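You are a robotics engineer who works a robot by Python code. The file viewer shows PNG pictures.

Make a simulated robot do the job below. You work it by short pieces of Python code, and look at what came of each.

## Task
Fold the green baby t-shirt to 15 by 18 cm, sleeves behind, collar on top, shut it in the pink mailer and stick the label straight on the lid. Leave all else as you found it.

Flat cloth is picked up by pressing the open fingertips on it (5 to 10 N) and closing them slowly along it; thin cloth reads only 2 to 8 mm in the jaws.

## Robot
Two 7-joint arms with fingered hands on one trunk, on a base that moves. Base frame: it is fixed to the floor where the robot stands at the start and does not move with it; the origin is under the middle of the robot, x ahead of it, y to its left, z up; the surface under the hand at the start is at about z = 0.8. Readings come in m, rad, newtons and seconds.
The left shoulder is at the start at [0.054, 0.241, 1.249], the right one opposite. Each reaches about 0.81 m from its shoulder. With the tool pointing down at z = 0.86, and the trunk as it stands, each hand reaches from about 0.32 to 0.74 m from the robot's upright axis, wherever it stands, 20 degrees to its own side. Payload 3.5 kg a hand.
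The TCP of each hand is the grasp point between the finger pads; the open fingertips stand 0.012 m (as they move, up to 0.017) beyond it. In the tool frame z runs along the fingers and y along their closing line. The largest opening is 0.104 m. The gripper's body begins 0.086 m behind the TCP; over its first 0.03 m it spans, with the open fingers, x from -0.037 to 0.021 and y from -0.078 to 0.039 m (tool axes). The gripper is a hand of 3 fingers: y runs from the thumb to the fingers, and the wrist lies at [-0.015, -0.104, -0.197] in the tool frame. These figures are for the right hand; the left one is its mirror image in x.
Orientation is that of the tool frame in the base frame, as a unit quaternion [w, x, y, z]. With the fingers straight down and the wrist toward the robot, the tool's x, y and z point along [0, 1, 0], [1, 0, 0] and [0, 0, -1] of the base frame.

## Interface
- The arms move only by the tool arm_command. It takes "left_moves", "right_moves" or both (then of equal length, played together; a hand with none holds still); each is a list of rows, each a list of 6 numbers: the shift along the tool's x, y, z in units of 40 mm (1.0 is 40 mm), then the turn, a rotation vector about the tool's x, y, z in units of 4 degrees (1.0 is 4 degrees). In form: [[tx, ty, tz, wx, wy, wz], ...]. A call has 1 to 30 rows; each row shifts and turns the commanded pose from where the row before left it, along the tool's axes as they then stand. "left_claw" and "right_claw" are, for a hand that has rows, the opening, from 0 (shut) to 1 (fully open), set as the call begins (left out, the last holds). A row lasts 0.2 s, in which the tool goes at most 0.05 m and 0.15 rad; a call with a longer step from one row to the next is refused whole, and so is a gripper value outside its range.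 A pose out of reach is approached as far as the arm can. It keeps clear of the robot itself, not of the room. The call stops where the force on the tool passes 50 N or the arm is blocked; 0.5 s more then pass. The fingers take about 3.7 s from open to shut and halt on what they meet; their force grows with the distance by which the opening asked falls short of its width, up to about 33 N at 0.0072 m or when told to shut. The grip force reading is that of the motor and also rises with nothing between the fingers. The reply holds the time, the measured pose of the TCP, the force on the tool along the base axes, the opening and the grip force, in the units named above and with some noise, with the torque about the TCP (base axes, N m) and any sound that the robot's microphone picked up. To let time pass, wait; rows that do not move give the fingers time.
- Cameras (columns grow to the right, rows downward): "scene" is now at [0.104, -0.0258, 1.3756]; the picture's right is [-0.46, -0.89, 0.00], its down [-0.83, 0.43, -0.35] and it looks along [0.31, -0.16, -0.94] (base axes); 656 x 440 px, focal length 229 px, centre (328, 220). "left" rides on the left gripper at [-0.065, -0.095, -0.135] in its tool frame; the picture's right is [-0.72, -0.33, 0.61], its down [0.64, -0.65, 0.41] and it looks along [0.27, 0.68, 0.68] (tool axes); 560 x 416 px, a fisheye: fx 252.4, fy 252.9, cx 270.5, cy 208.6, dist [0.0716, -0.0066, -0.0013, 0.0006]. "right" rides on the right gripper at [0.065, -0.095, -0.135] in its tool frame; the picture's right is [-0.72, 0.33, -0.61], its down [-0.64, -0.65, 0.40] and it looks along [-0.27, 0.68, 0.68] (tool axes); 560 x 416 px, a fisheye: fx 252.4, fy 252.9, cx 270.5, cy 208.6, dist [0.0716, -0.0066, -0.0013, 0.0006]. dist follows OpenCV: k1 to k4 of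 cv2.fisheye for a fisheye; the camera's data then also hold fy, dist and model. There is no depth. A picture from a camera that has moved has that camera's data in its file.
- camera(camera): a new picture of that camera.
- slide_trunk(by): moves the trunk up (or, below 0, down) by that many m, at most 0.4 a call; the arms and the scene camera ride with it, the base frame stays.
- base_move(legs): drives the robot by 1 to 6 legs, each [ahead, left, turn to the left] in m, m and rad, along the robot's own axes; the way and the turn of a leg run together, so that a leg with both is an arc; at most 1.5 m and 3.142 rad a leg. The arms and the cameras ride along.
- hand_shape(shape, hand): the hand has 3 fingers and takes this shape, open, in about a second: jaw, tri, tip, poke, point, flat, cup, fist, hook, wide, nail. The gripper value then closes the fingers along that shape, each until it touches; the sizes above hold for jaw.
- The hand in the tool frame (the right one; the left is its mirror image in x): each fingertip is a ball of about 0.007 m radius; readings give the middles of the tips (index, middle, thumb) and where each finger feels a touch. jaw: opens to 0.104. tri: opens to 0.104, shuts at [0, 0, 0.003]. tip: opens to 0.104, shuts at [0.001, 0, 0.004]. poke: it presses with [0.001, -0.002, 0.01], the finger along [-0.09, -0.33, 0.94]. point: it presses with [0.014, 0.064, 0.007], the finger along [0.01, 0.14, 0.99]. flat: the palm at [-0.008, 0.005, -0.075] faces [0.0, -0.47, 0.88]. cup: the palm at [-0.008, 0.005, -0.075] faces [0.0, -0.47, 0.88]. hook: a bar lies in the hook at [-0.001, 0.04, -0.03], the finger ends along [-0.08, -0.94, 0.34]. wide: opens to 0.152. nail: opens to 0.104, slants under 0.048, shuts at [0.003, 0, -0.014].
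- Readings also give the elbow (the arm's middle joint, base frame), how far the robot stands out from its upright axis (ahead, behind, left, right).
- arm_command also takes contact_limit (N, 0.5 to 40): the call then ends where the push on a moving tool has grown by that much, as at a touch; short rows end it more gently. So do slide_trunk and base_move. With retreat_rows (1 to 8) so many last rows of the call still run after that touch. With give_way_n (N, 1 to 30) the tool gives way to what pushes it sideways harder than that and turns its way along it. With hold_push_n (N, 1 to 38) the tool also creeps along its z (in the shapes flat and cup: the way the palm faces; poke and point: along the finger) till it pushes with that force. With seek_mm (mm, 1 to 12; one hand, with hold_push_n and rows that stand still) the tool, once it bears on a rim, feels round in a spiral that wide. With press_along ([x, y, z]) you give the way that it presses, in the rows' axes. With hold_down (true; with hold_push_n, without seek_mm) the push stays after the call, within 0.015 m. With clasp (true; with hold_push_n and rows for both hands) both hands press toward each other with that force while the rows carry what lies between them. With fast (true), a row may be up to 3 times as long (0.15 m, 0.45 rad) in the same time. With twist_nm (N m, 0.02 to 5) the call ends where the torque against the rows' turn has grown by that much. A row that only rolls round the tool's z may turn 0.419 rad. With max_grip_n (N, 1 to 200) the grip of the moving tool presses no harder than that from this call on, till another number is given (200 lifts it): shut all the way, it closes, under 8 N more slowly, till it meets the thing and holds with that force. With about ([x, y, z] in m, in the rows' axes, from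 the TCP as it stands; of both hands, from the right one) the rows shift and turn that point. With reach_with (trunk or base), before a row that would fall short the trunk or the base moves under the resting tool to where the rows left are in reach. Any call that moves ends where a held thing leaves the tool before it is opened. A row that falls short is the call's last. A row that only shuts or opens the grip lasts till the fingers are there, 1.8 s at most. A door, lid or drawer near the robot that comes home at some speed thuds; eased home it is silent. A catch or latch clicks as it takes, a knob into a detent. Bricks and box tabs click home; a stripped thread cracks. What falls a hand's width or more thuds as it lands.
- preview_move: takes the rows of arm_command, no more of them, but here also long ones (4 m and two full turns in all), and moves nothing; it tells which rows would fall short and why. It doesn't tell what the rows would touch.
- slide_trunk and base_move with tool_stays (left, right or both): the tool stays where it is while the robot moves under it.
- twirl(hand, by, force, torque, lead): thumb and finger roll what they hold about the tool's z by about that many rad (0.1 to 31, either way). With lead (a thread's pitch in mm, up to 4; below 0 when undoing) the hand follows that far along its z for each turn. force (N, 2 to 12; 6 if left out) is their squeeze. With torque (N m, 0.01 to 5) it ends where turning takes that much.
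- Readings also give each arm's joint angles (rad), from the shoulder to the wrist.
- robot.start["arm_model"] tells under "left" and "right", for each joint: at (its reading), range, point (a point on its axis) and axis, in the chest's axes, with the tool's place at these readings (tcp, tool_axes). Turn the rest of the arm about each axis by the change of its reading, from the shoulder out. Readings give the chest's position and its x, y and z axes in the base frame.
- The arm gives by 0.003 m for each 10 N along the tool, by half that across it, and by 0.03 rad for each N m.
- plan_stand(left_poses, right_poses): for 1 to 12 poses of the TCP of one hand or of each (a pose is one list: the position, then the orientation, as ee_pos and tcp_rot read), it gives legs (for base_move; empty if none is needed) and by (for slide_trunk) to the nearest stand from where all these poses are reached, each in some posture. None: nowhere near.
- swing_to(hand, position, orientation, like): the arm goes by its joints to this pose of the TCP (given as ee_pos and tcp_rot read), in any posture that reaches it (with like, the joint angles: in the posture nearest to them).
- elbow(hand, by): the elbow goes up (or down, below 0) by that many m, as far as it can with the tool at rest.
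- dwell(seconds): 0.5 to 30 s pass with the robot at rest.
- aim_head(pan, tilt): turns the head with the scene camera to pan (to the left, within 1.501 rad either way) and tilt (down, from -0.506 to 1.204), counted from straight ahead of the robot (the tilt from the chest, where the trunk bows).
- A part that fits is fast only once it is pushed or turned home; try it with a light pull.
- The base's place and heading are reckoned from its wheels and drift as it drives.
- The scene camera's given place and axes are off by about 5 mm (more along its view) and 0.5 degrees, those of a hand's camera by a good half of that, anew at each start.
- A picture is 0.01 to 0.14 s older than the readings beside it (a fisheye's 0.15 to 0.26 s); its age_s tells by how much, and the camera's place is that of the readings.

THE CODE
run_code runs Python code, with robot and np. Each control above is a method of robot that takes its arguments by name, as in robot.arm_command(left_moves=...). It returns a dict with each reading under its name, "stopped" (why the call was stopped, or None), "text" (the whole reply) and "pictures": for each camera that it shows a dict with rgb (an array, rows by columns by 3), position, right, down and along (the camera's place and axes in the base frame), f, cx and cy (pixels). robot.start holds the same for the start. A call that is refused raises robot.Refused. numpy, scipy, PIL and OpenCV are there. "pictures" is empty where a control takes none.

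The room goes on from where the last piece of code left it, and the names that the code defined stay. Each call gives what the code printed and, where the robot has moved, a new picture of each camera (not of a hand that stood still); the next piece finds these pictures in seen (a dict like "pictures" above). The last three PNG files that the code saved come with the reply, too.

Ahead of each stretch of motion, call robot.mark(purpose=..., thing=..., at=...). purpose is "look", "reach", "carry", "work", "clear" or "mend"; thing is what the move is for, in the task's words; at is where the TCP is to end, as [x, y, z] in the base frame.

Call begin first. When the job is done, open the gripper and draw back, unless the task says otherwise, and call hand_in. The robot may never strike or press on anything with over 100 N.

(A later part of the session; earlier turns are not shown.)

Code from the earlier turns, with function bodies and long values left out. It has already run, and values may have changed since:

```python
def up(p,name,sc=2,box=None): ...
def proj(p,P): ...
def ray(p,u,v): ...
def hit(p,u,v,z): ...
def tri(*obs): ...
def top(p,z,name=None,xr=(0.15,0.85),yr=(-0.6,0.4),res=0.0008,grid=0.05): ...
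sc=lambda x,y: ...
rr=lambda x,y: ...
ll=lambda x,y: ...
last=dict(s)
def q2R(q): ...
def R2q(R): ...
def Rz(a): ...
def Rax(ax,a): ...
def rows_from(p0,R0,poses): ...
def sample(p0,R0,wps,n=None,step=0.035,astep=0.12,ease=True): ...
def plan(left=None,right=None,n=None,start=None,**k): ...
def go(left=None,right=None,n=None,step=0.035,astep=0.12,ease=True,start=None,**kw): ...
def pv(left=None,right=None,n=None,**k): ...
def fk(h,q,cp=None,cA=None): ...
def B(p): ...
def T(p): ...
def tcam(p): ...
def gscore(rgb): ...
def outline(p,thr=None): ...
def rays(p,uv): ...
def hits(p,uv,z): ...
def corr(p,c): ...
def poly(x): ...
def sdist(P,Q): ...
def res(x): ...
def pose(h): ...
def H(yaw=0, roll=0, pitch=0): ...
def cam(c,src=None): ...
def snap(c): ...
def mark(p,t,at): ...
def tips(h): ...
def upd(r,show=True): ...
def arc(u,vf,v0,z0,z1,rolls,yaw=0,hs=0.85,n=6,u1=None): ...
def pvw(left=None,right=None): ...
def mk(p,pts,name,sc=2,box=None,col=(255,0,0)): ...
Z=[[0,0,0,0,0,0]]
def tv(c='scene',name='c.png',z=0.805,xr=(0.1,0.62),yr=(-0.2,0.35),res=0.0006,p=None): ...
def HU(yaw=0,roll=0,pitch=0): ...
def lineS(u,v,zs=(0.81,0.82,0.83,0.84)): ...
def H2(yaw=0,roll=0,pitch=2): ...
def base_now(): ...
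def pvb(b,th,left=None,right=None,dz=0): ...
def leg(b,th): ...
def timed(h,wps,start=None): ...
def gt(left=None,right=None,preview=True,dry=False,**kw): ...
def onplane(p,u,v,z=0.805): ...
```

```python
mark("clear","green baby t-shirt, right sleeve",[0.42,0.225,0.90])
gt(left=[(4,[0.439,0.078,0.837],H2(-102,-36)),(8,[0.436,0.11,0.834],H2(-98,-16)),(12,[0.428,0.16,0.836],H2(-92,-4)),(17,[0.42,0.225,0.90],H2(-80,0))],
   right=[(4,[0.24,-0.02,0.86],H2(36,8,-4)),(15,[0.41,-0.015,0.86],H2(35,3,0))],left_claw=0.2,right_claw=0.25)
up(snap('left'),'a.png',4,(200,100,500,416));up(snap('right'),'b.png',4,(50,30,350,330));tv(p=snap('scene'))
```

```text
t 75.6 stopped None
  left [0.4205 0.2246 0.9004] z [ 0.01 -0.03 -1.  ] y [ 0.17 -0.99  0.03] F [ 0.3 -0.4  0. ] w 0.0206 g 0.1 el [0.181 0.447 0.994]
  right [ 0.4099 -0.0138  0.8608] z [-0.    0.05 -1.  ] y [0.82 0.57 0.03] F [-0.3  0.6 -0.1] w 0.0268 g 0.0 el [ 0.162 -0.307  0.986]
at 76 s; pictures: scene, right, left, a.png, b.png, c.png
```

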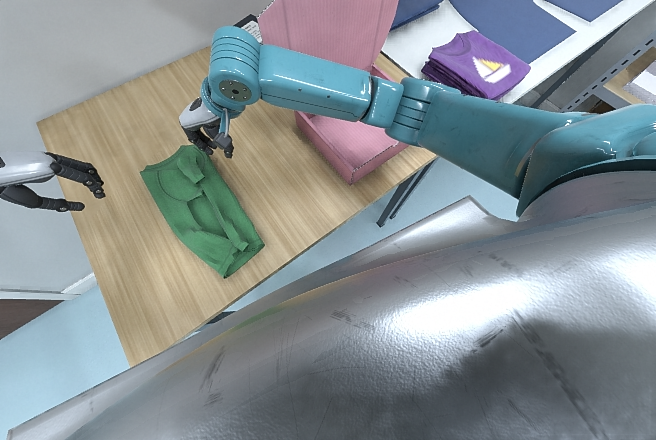

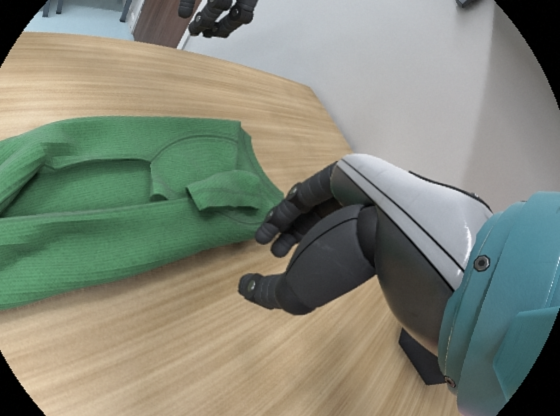

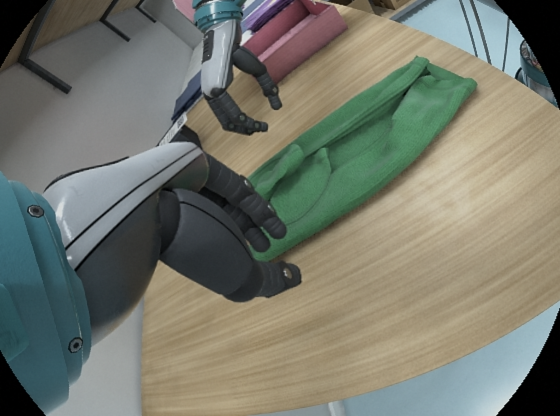

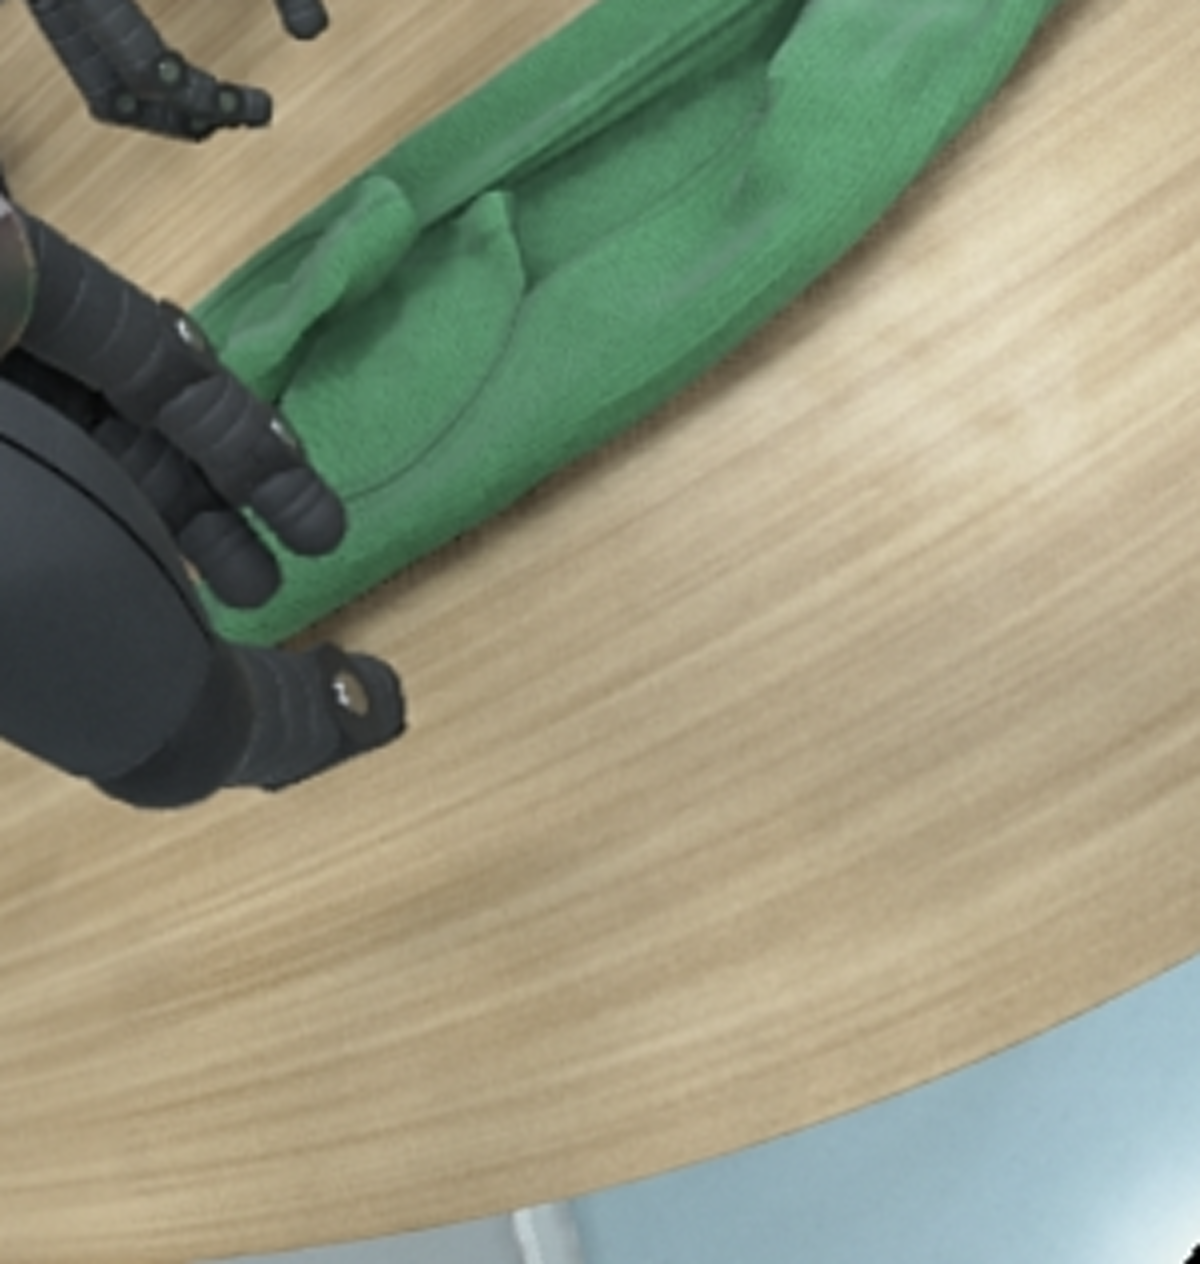

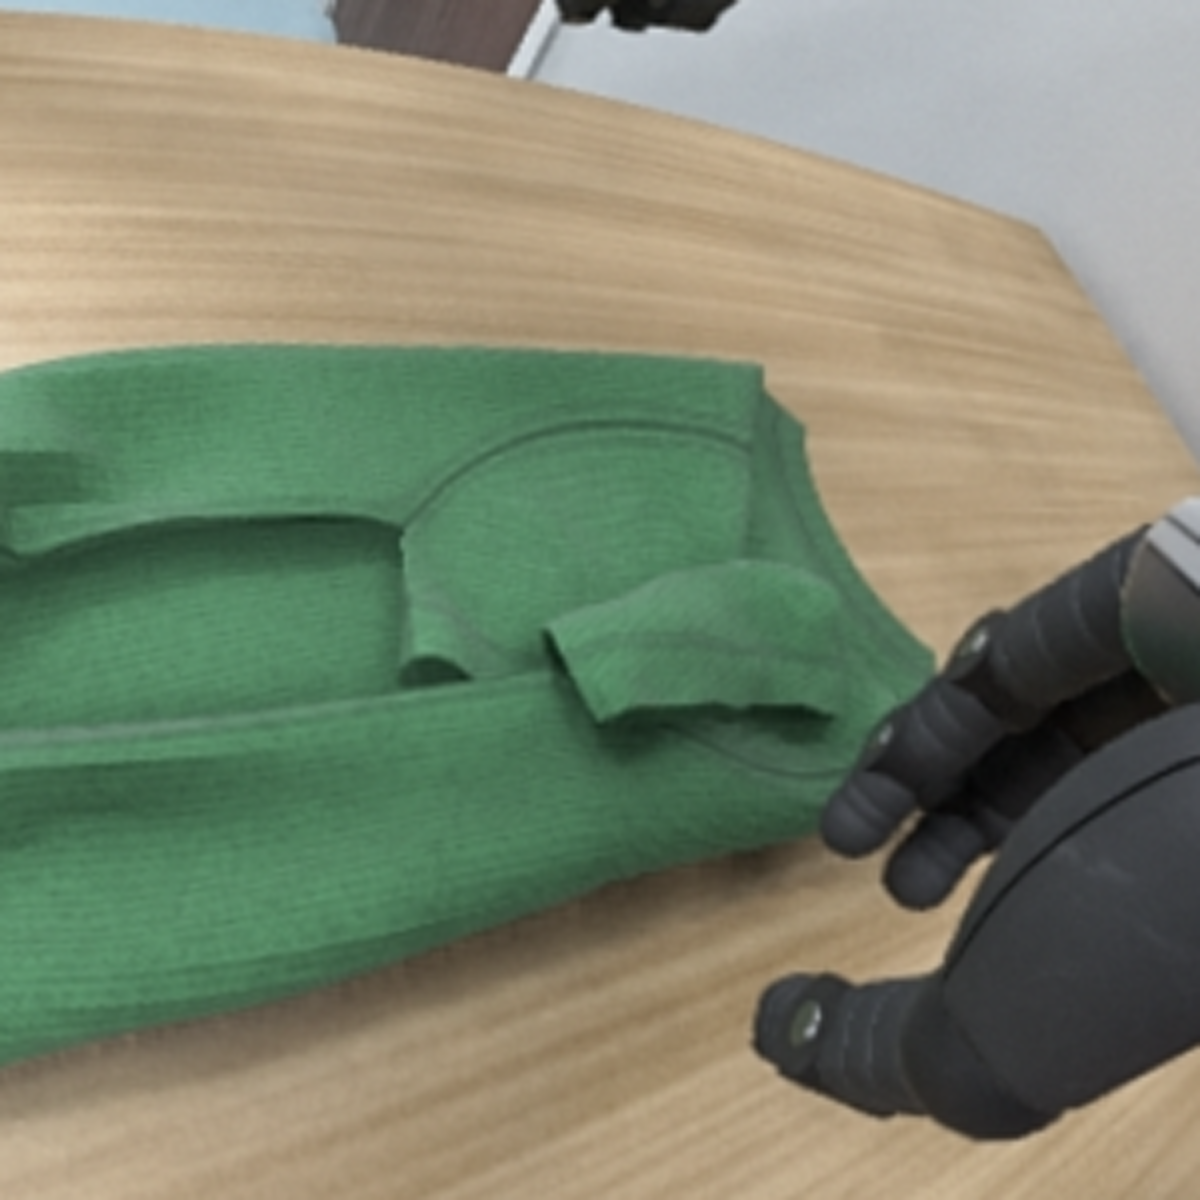

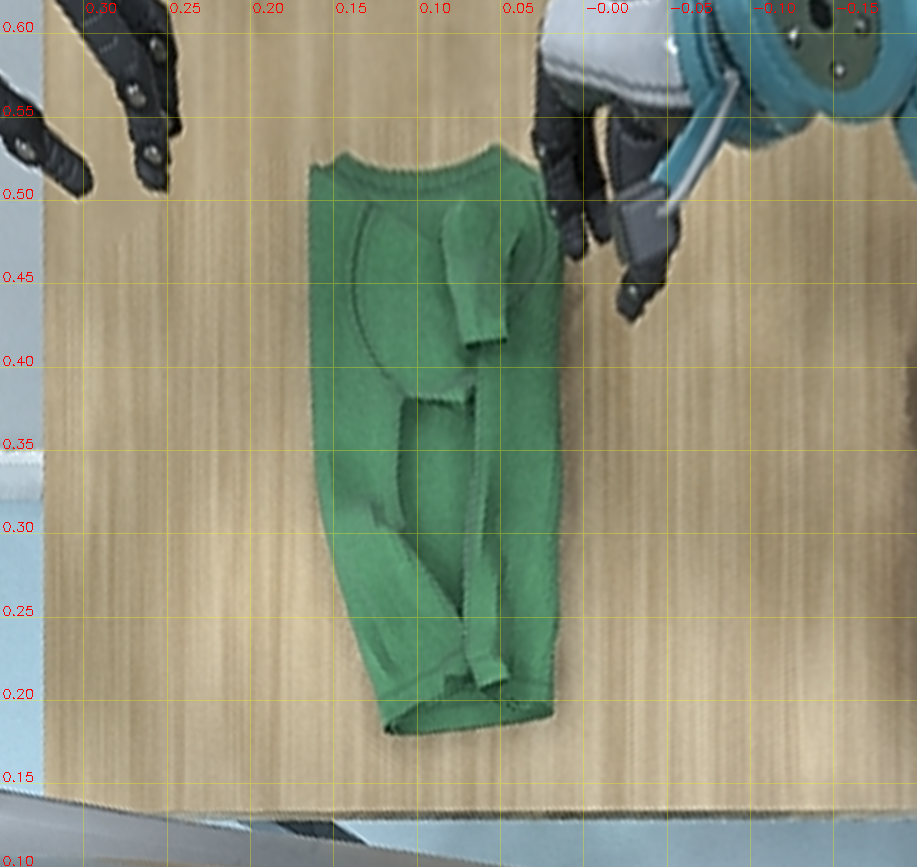

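```python
Sx={k:cam(k) for k in seen}
c1=tri((Sx['right'],50+600/4,30+720/4),(Sx['scene'],*onplane(Sx['scene'],0.417,0.046)))
c2=tri((Sx['right'],50+833/4,30+715/4),(Sx['scene'],*onplane(Sx['scene'],0.485,0.033)))
c3=tri((Sx['right'],50+547/4,30+630/4),(Sx['scene'],*onplane(Sx['scene'],0.412,0.069)))
print(c1,c2,c3)
Rw=[(3,[0.43,0.008,0.845],H2(22,0,0)),(6,[0.432,0.02,0.829],H2(15,0,0)),(8,[0.431,0.04,0.829],H2(16,-2,0)),(11,[0.426,0.085,0.833],H2(22,-6,0)),(14,[0.42,0.13,0.832],H2(28,-6,0)),(17,[0.412,0.135,0.87],H2(30,-3,0))]
gt(right=Rw,left=[(12,[0.33,0.29,0.92],H2(-50,0))],dry=True)
```

```text
(array([0.4028, 0.0442, 0.8227]), [np.float64(1.0), np.float64(0.4)]) (array([0.4524, 0.0295, 0.8371]), [np.float64(0.4), np.float64(0.2)]) (array([0.3984, 0.0665, 0.8228]), [np.float64(1.4), np.float64(0.6)])
ok 17
at 76 s; pictures: scene
```

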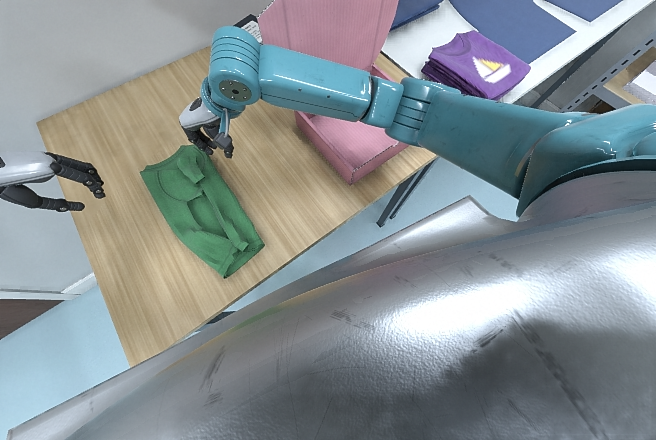

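```python
for yaw in (0,-10):
    W=[([0.22,0.07,0.87],H2(yaw)),([0.22,0.07,0.815],H2(yaw)),([0.24,0.07,0.815],H2(yaw)),([0.27,0.075,0.88],H2(yaw,0,-5)),([0.35,0.085,0.915],H2(yaw,0,-15)),([0.45,0.09,0.84],H2(yaw,0,-35))]
    print('left',yaw);pvb(base_now()[0],base_now()[1],left=W)
for yaw in (5,15):
    W=[([0.22,0.07,0.87],H2(yaw)),([0.22,0.07,0.815],H2(yaw)),([0.24,0.07,0.815],H2(yaw)),([0.27,0.075,0.88],H2(yaw,0,-5)),([0.35,0.085,0.915],H2(yaw,0,-15)),([0.45,0.09,0.84],H2(yaw,0,-35))]
    print('right',yaw);pvb(base_now()[0],base_now()[1],right=W)
```

```text
left 0
[-0.1178  0.0343  0.    ] -9.786790357369496 0 left hand would fall short: row 1, 2, 3, 4 (row 1: joint 4 at its end (1 is at the shoulder); short by 0.111 m and 0.611 rad; another posture of the arm reaches the last pose; with reach_with the robot looks for a place from which the rows are in reach)
left -10
[-0.1178  0.0343  0.    ] -9.786790357369496 0 left hand would fall short: row 1, 2, 3, 4 (row 1: joint 4 at its end (1 is at the shoulder); short by 0.104 m and 0.489 rad; another posture of the arm reaches the last pose; with reach_with the robot looks for a place from which the rows are in reach)
right 5
[-0.1178  0.0343  0.    ] -9.786790357369496 0 right hand would fall short: row 1, 2, 3, 6 (row 1: the arm would meet the robot's body; short by 0.021 m and 0.052 rad; no clear posture reaches the last pose from here; it does with the base 0.071 m ahead and 0.071 to the left; it does with the tool turned by [0.279, -0.384, -0.209] rad about the base axes; with reach_with the robot looks for a place from which the rows are in reach)
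right 15
[-0.1178  0.0343  0.    ] -9.786790357369496 0 right hand would fall short: row 1, 2, 6 (row 1: the arm would meet the robot's body; short by 0.014 m and 0.017 rad; no clear posture reaches the last pose from here; it does with the base 0.071 m ahead and 0.071 to the left; it does with the tool turned by [0.052, -0.524, 0.0] rad about the base axes; with reach_with the robot looks for a place from which the rows are in reach)
at 76 s; pictures: scene
```

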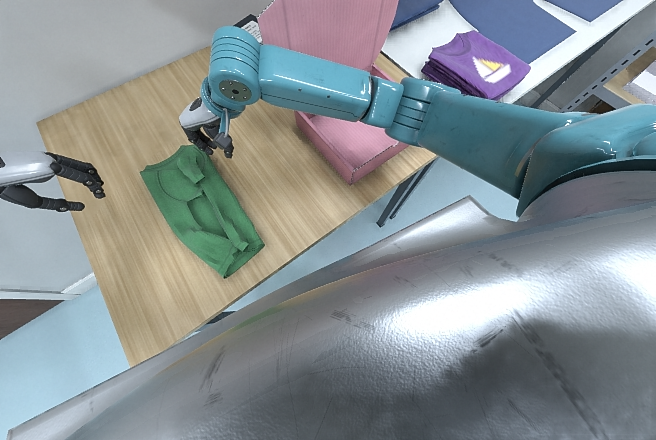

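```python
def Whem(yaw,pe=-30): return [([0.22,0.07,0.87],H2(yaw)),([0.22,0.07,0.815],H2(yaw)),([0.24,0.07,0.815],H2(yaw)),([0.27,0.075,0.88],H2(yaw,0,-5)),([0.35,0.085,0.915],H2(yaw,0,-12)),([0.45,0.09,0.84],H2(yaw,0,pe))]
Wp=[([0.33,0.09,0.88],H(0,0,30)),([0.36,0.09,0.82],H(0,0,32)),([0.42,0.09,0.93],H(0,0,15)),([0.40,0.05,1.06],H(10,0,0)),([0.31,-0.2,1.07],H(60,0,0)),([0.305,-0.40,1.03],H(90,0,0)),([0.305,-0.40,0.95],H(90,0,0)),([0.305,-0.28,0.84],H(90,-10,0))]
for b,th in(((-0.14,-0.06),0),((-0.12,-0.08),3),((-0.13,-0.04),0),((-0.11,-0.10),5)):
    pvb(b,th,left=[([0.3,0.2,0.92],H2(-30))]+Whem(0));pvb(b,th,right=Wp)
```

```text
(-0.14, -0.06) 0 0 left hand would fall short: row 2, 3, 4 (row 2: joint 4 at its end (1 is at the shoulder); short by 0.101 m and 0.332 rad; another posture of the arm reaches the last pose; with reach_with the robot looks for a place from which the rows are in reach)
(-0.14, -0.06) 0 0 every row is in reach
(-0.12, -0.08) 3 0 left hand would fall short: row 2, 3, 4, 5 (row 2: joint 4 at its end (1 is at the shoulder); short by 0.108 m and 0.349 rad; another posture of the arm reaches the last pose; with reach_with the robot looks for a place from which the rows are in reach)
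(-0.12, -0.08) 3 0 every row is in reach
(-0.13, -0.04) 0 0 left hand would fall short: row 2, 3, 4, 5 (row 2: joint 4 at its end (1 is at the shoulder); short by 0.119 m and 0.384 rad; another posture of the arm reaches the last pose; with reach_with the robot looks for a place from which the rows are in reach)
(-0.13, -0.04) 0 0 every row is in reach
(-0.11, -0.1) 5 0 left hand would fall short: row 2, 3, 4, 5 (row 2: joint 4 at its end (1 is at the shoulder); short by 0.105 m and 0.349 rad; another posture of the arm reaches the last pose; with reach_with the robot looks for a place from which the rows are in reach)
(-0.11, -0.1) 5 0 every row is in reach
at 76 s; pictures: scene
```

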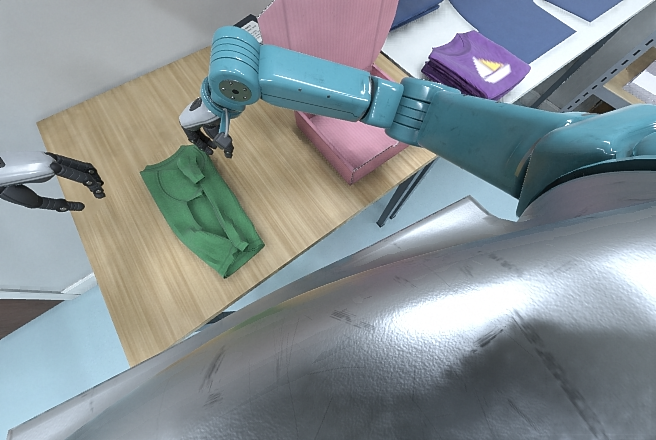

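```python
b,th=base_now();b2=b+Rz(th)@[-0.028,0,0]
for dz in(0.10,0.07):
    pvb(b2,th,left=[([0.33,0.25,0.95],H2(-40)),([0.27,0.15,0.92],H2(-15))]+Whem(0),dz=dz);pvb(b2,th,right=Wp,dz=dz)
```

```text
[-0.1454  0.0391  0.    ] -9.786790357369496 0.1 every row is in reach
[-0.1454  0.0391  0.    ] -9.786790357369496 0.1 every row is in reach
[-0.1454  0.0391  0.    ] -9.786790357369496 0.07 left hand would fall short: row 2, 3 (row 2: joint 4 at its end (1 is at the shoulder); short by 0.031 m and 0.105 rad; another posture of the arm reaches the last pose; with reach_with the robot looks for a place from which the rows are in reach)
[-0.1454  0.0391  0.    ] -9.786790357369496 0.07 every row is in reach
at 76 s; pictures: scene
```

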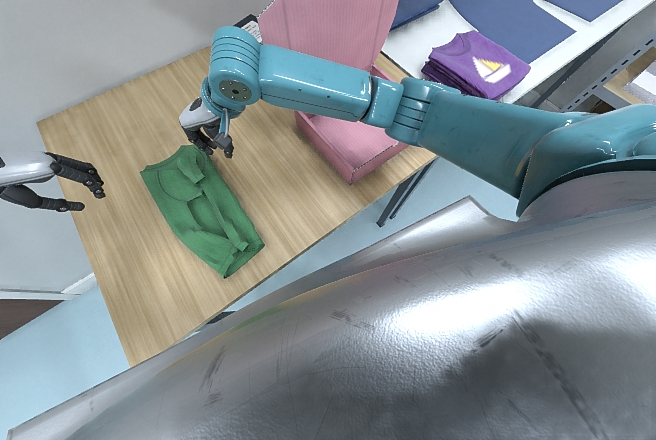

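```python
mark("work","green baby t-shirt, lay the right cuff flat",[0.42,0.13,0.832])
gt(right=[(3,[0.43,-0.004,0.845],H2(22,0,0)),(6,[0.432,0.006,0.829],H2(15,0,0)),(9,[0.431,0.04,0.829],H2(16,-2,0)),(12,[0.426,0.085,0.833],H2(22,-6,0)),(15,[0.42,0.13,0.832],H2(28,-6,0)),(18,[0.412,0.135,0.86],H2(30,-3,0))],
   left=[(14,[0.33,0.30,0.87],H2(-45,0))],left_claw=0.42)
mark("reach","green baby t-shirt, hem",[0.22,0.07,0.865])
upd(robot.slide_trunk(by=0.10))
gt(right=[(10,[0.37,-0.09,0.95],H2(30,15,5))],left=[(5,[0.29,0.23,0.93],H2(-30)),(13,[0.22,0.072,0.865],H2(0))])
up(snap('left'),'a.png',4,(200,100,500,416));up(snap('right'),'b.png',4,(0,30,300,330));tv(p=snap('scene'))
```

```text
t 79.5 stopped None
  left [0.3295 0.2999 0.8694] z [ 0.03 -0.03 -1.  ] y [ 0.71 -0.7   0.04] F [ 0.1 -0.4  0.3] w 0.0421 g 0.1 el [0.02  0.519 1.003]
  right [0.4114 0.1341 0.8601] z [ 0.   -0.05 -1.  ] y [ 0.87  0.5  -0.03] F [ 0.5  0.5 -0.2] w 0.0268 g 0.0 el [ 0.21  -0.174  1.068]
t 81.3 stopped None
  left [0.3303 0.2999 0.9682] z [ 0.03 -0.03 -1.  ] y [ 0.71 -0.7   0.04] F [-0.1 -0.3  0.4] w 0.0421 g 0.0 el [0.023 0.531 1.125]
  right [0.4116 0.134  0.9591] z [ 0.   -0.05 -1.  ] y [ 0.86  0.5  -0.02] F [-0.5 -0.1 -0.3] w 0.0268 g 0.0 el [ 0.152 -0.135  1.114]
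t 84.2 stopped None
  left [0.2189 0.0718 0.8656] z [ 0.03 -0.   -1.  ] y [ 1.   -0.    0.03] F [0.  0.3 0.1] w 0.0421 g 0.0 el [-0.035  0.302  0.95 ]
  right [ 0.3698 -0.0901  0.9514] z [ 0.08  0.3  -0.95] y [0.86 0.46 0.21] F [-0.5 -0.2  0.9] w 0.0268 g 0.0 el [ 0.064 -0.392  1.072]
at 84 s; pictures: scene, right, left, a.png, b.png, c.png
```

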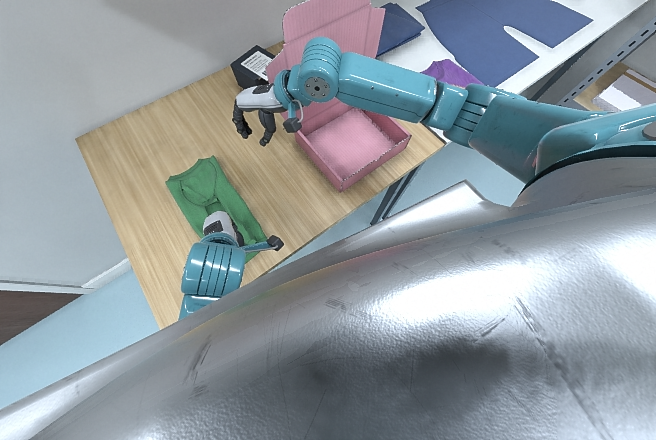

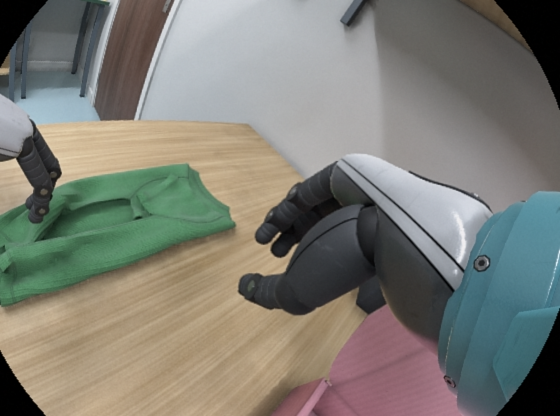

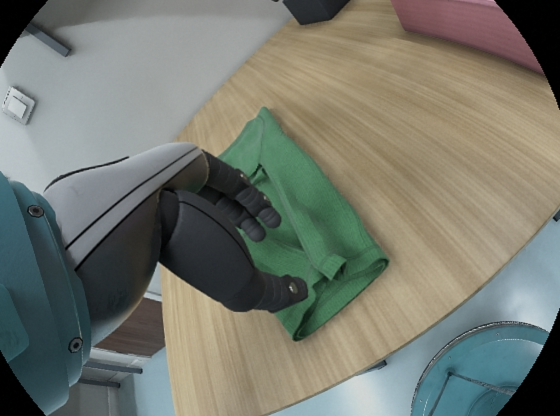

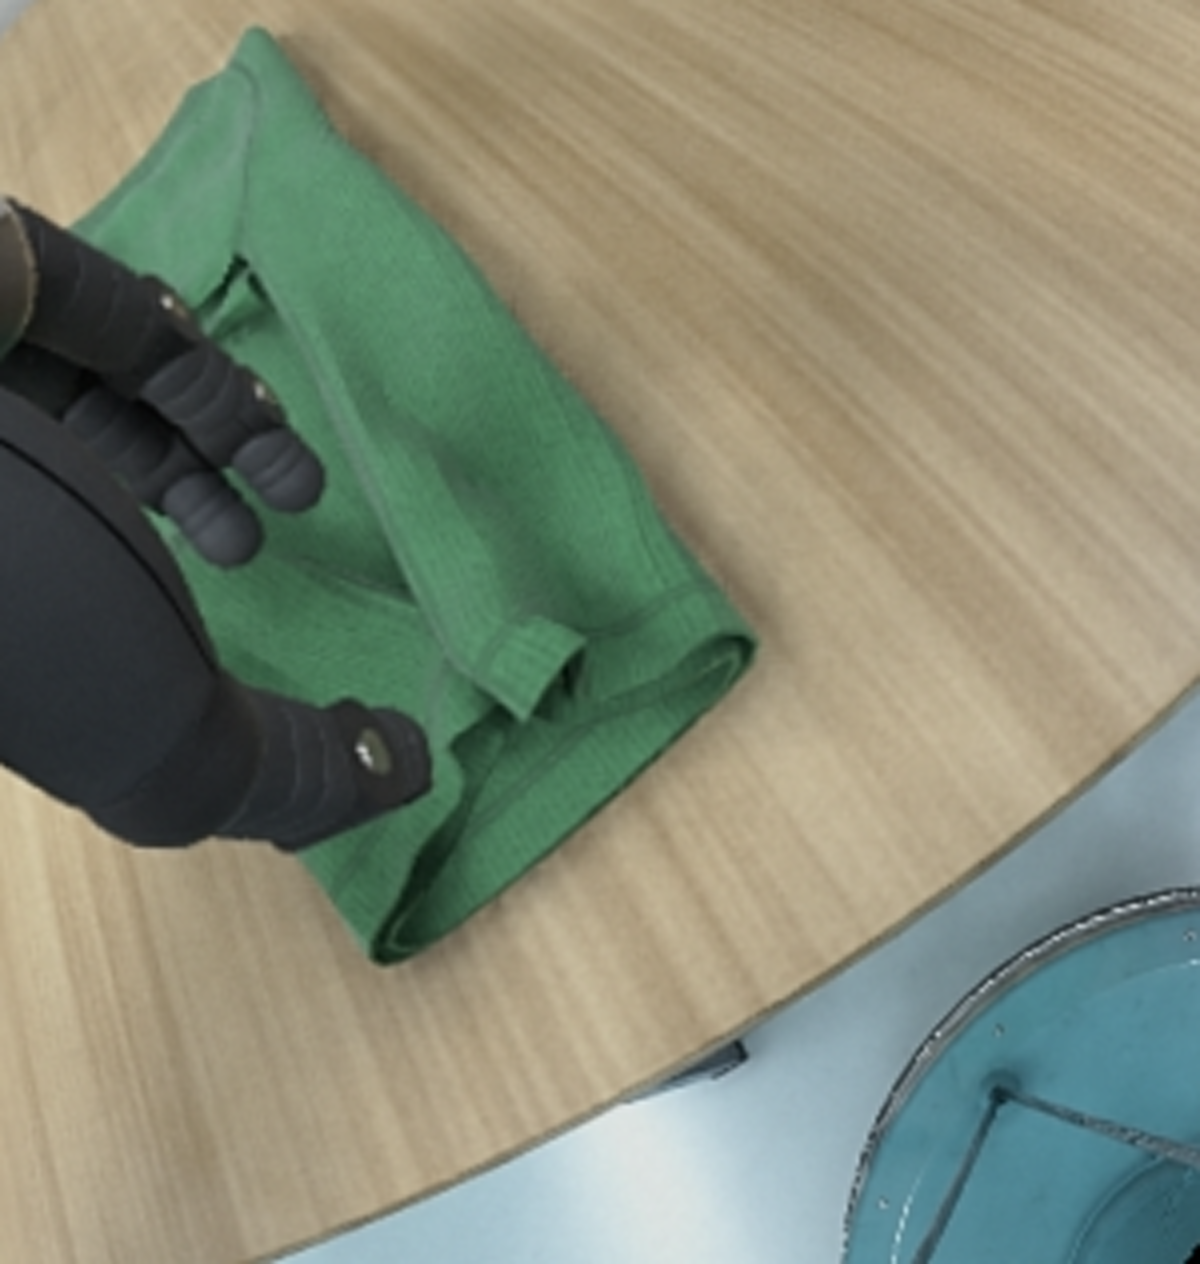

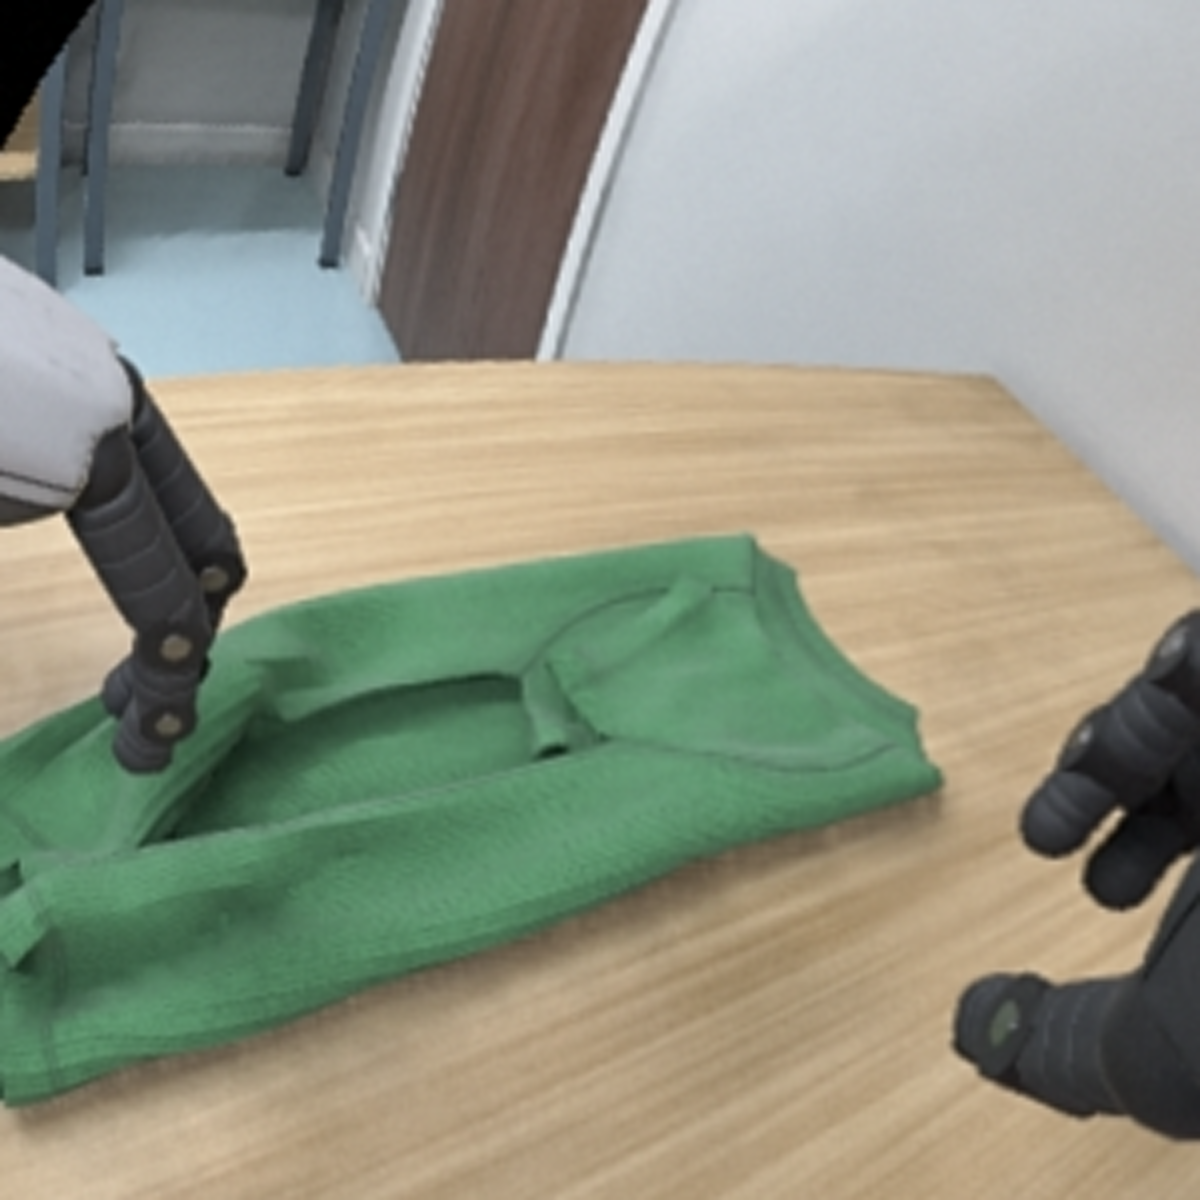

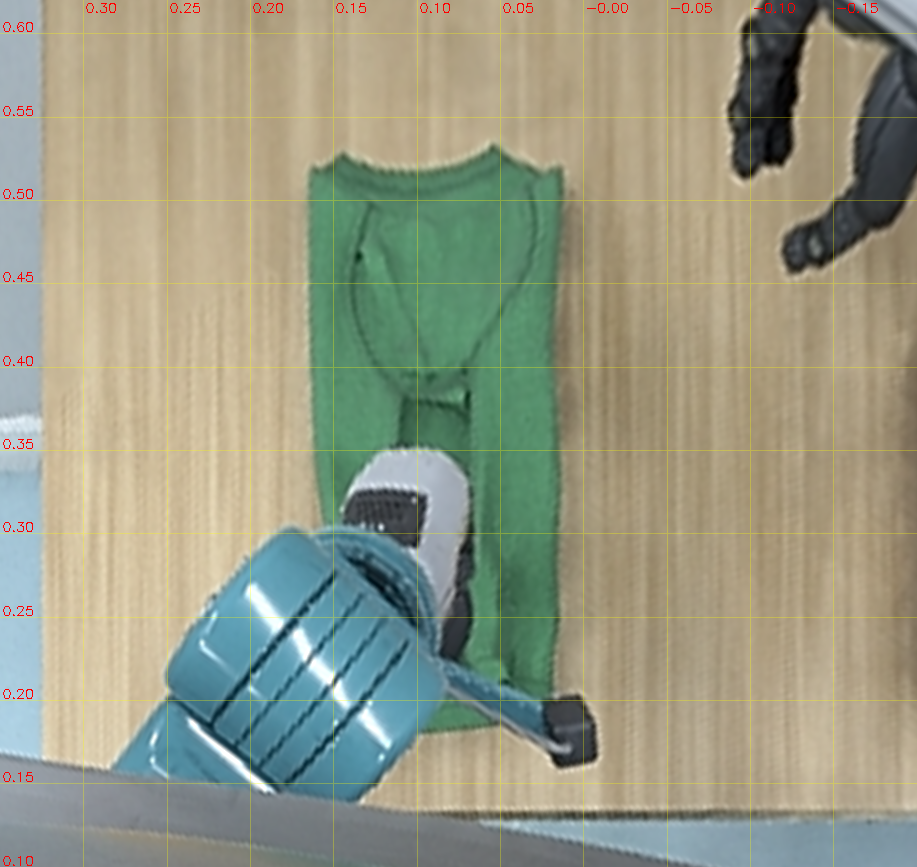

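```python
p=cam('left');print(hit(p,200+385/4,100+968/4,0.803),hit(p,200+758/4,100+645/4,0.806),hit(p,200+600/4,100+815/4,0.803))
mark("reach","green baby t-shirt, hem",[0.222,0.071,0.816])
gt(left=[(5,[0.222,0.071,0.825],H2(2,0,4.5))])
upd(robot.arm_command(left_moves=Z*6,hold_push_n=7))
print(tips('left'))
up(snap('left'),'a.png',6,(220,190,400,350))
```

```text
[0.1794 0.1173 0.803 ] [0.191  0.0156 0.806 ] [0.1828 0.0598 0.803 ]
t 85.6 stopped None
  left [0.2218 0.0715 0.8251] z [ 0.07  0.   -1.  ] y [1.   0.04 0.07] F [-0.   0.1  0.6] w 0.0421 g 0.1 el [-0.048  0.309  0.952]
  right [ 0.3697 -0.0899  0.9515] z [ 0.08  0.3  -0.95] y [0.86 0.46 0.21] F [-0.5 -0.3  0.8] w 0.0268 g 0.0 el [ 0.064 -0.392  1.072]
t 87.3 stopped None
  left [0.2228 0.0704 0.8151] z [ 0.07  0.01 -1.  ] y [1.   0.04 0.07] F [-1.1  0.6  7.6] w 0.0432 g 0.1 el [-0.049  0.309  0.952]
  right [ 0.3694 -0.0901  0.9514] z [ 0.08  0.3  -0.95] y [0.86 0.46 0.21] F [-0.2 -0.2  0.6] w 0.0268 g 0.2 el [ 0.064 -0.392  1.072]
   left_mean force [-0.39, 0.07, 3.18]
   right_mean force [-0.37, -0.08, 0.91]
[[0.2529 0.0658 0.8139]
 [0.2519 0.0831 0.8133]
 [0.1934 0.0705 0.8102]]
at 88 s; pictures: scene, left, a.png
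```

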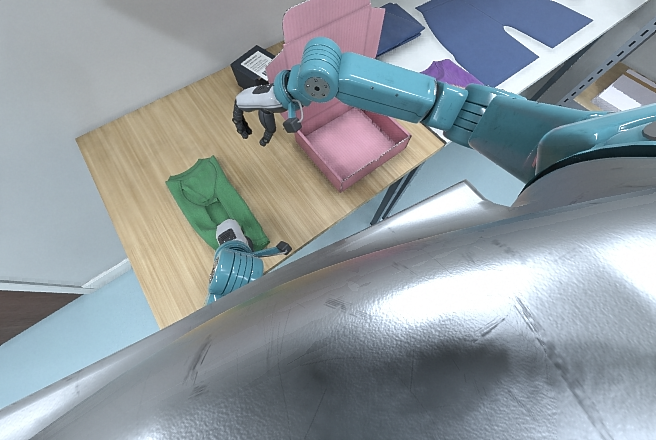

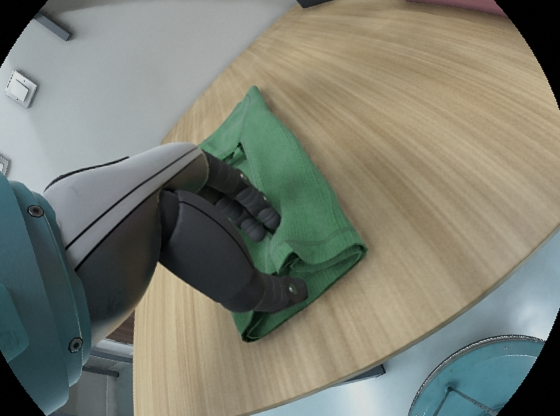

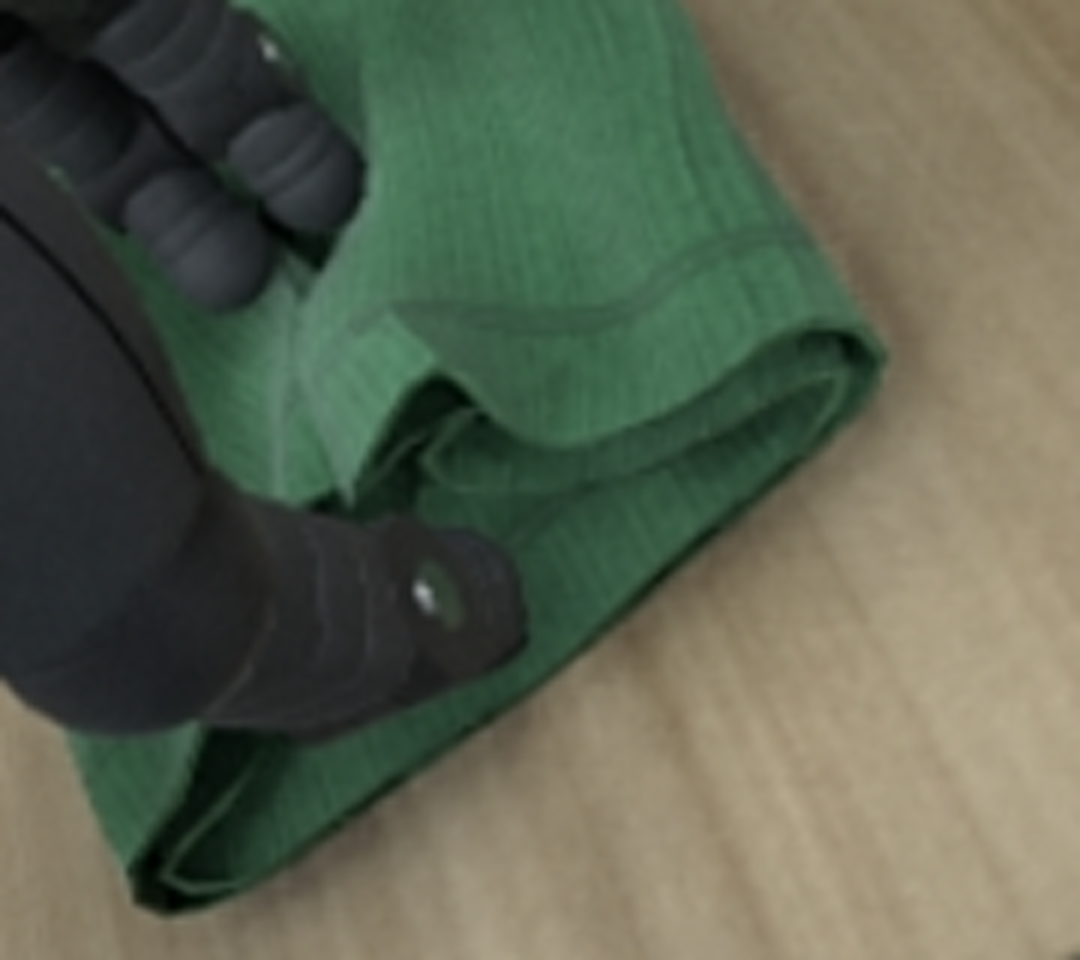

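```python
upd(robot.arm_command(left_moves=[[0,0.06,0,0,0,0]]*8+Z*3,left_claw=0,hold_push_n=7,max_grip_n=12))
print(tips('left'),last['left_fingertips'])
up(snap('left'),'a.png',6,(220,190,400,350))
mark("work","green baby t-shirt, fold hem up to the collar",[0.30,0.078,0.895])
gt(left=[(3,[0.247,0.072,0.84],H2(2,0,3)),(6,[0.265,0.074,0.87],H2(2,0,-2)),(10,[0.305,0.079,0.897],H2(2,0,-9))])
up(snap('left'),'b.png',4,(170,100,470,400));up(snap('right'),'c.png',4,(0,80,300,330))
```

```text
t 90.1 stopped None
  left [0.2423 0.0711 0.8153] z [ 0.08  0.   -1.  ] y [1.   0.04 0.08] F [-0.8 -1.1  7. ] w 0.0 g 11.4 el [-0.036  0.305  0.95 ]
  right [ 0.3695 -0.0902  0.9516] z [ 0.08  0.3  -0.95] y [0.86 0.46 0.21] F [-0.1 -0.   1. ] w 0.0268 g 0.1 el [ 0.064 -0.392  1.072]
   left_mean force [-0.97, -0.11, 6.6]
   right_mean force [-0.26, 0.03, 0.94]
[[0.2453 0.0656 0.8104]
 [0.2443 0.081  0.8124]
 [0.2287 0.0702 0.8103]] [[-0.0056, 0.0024, 0.0051], [0.0098, 0.0022, 0.0031], [-0.0004, -0.0139, 0.004]]
t 92.7 stopped None
  left [0.3049 0.0802 0.8941] z [-0.16 -0.01 -0.99] y [ 0.99  0.04 -0.16] F [-0.2 -0.3  0.1] w 0.0 g 12.3 el [0.082 0.284 0.967]
  right [ 0.3696 -0.09    0.9516] z [ 0.08  0.3  -0.95] y [0.86 0.46 0.21] F [-0.2  0.7  0.7] w 0.0268 g 0.1 el [ 0.064 -0.392  1.072]
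at 93 s; pictures: scene, left, a.png, b.png, c.png
```

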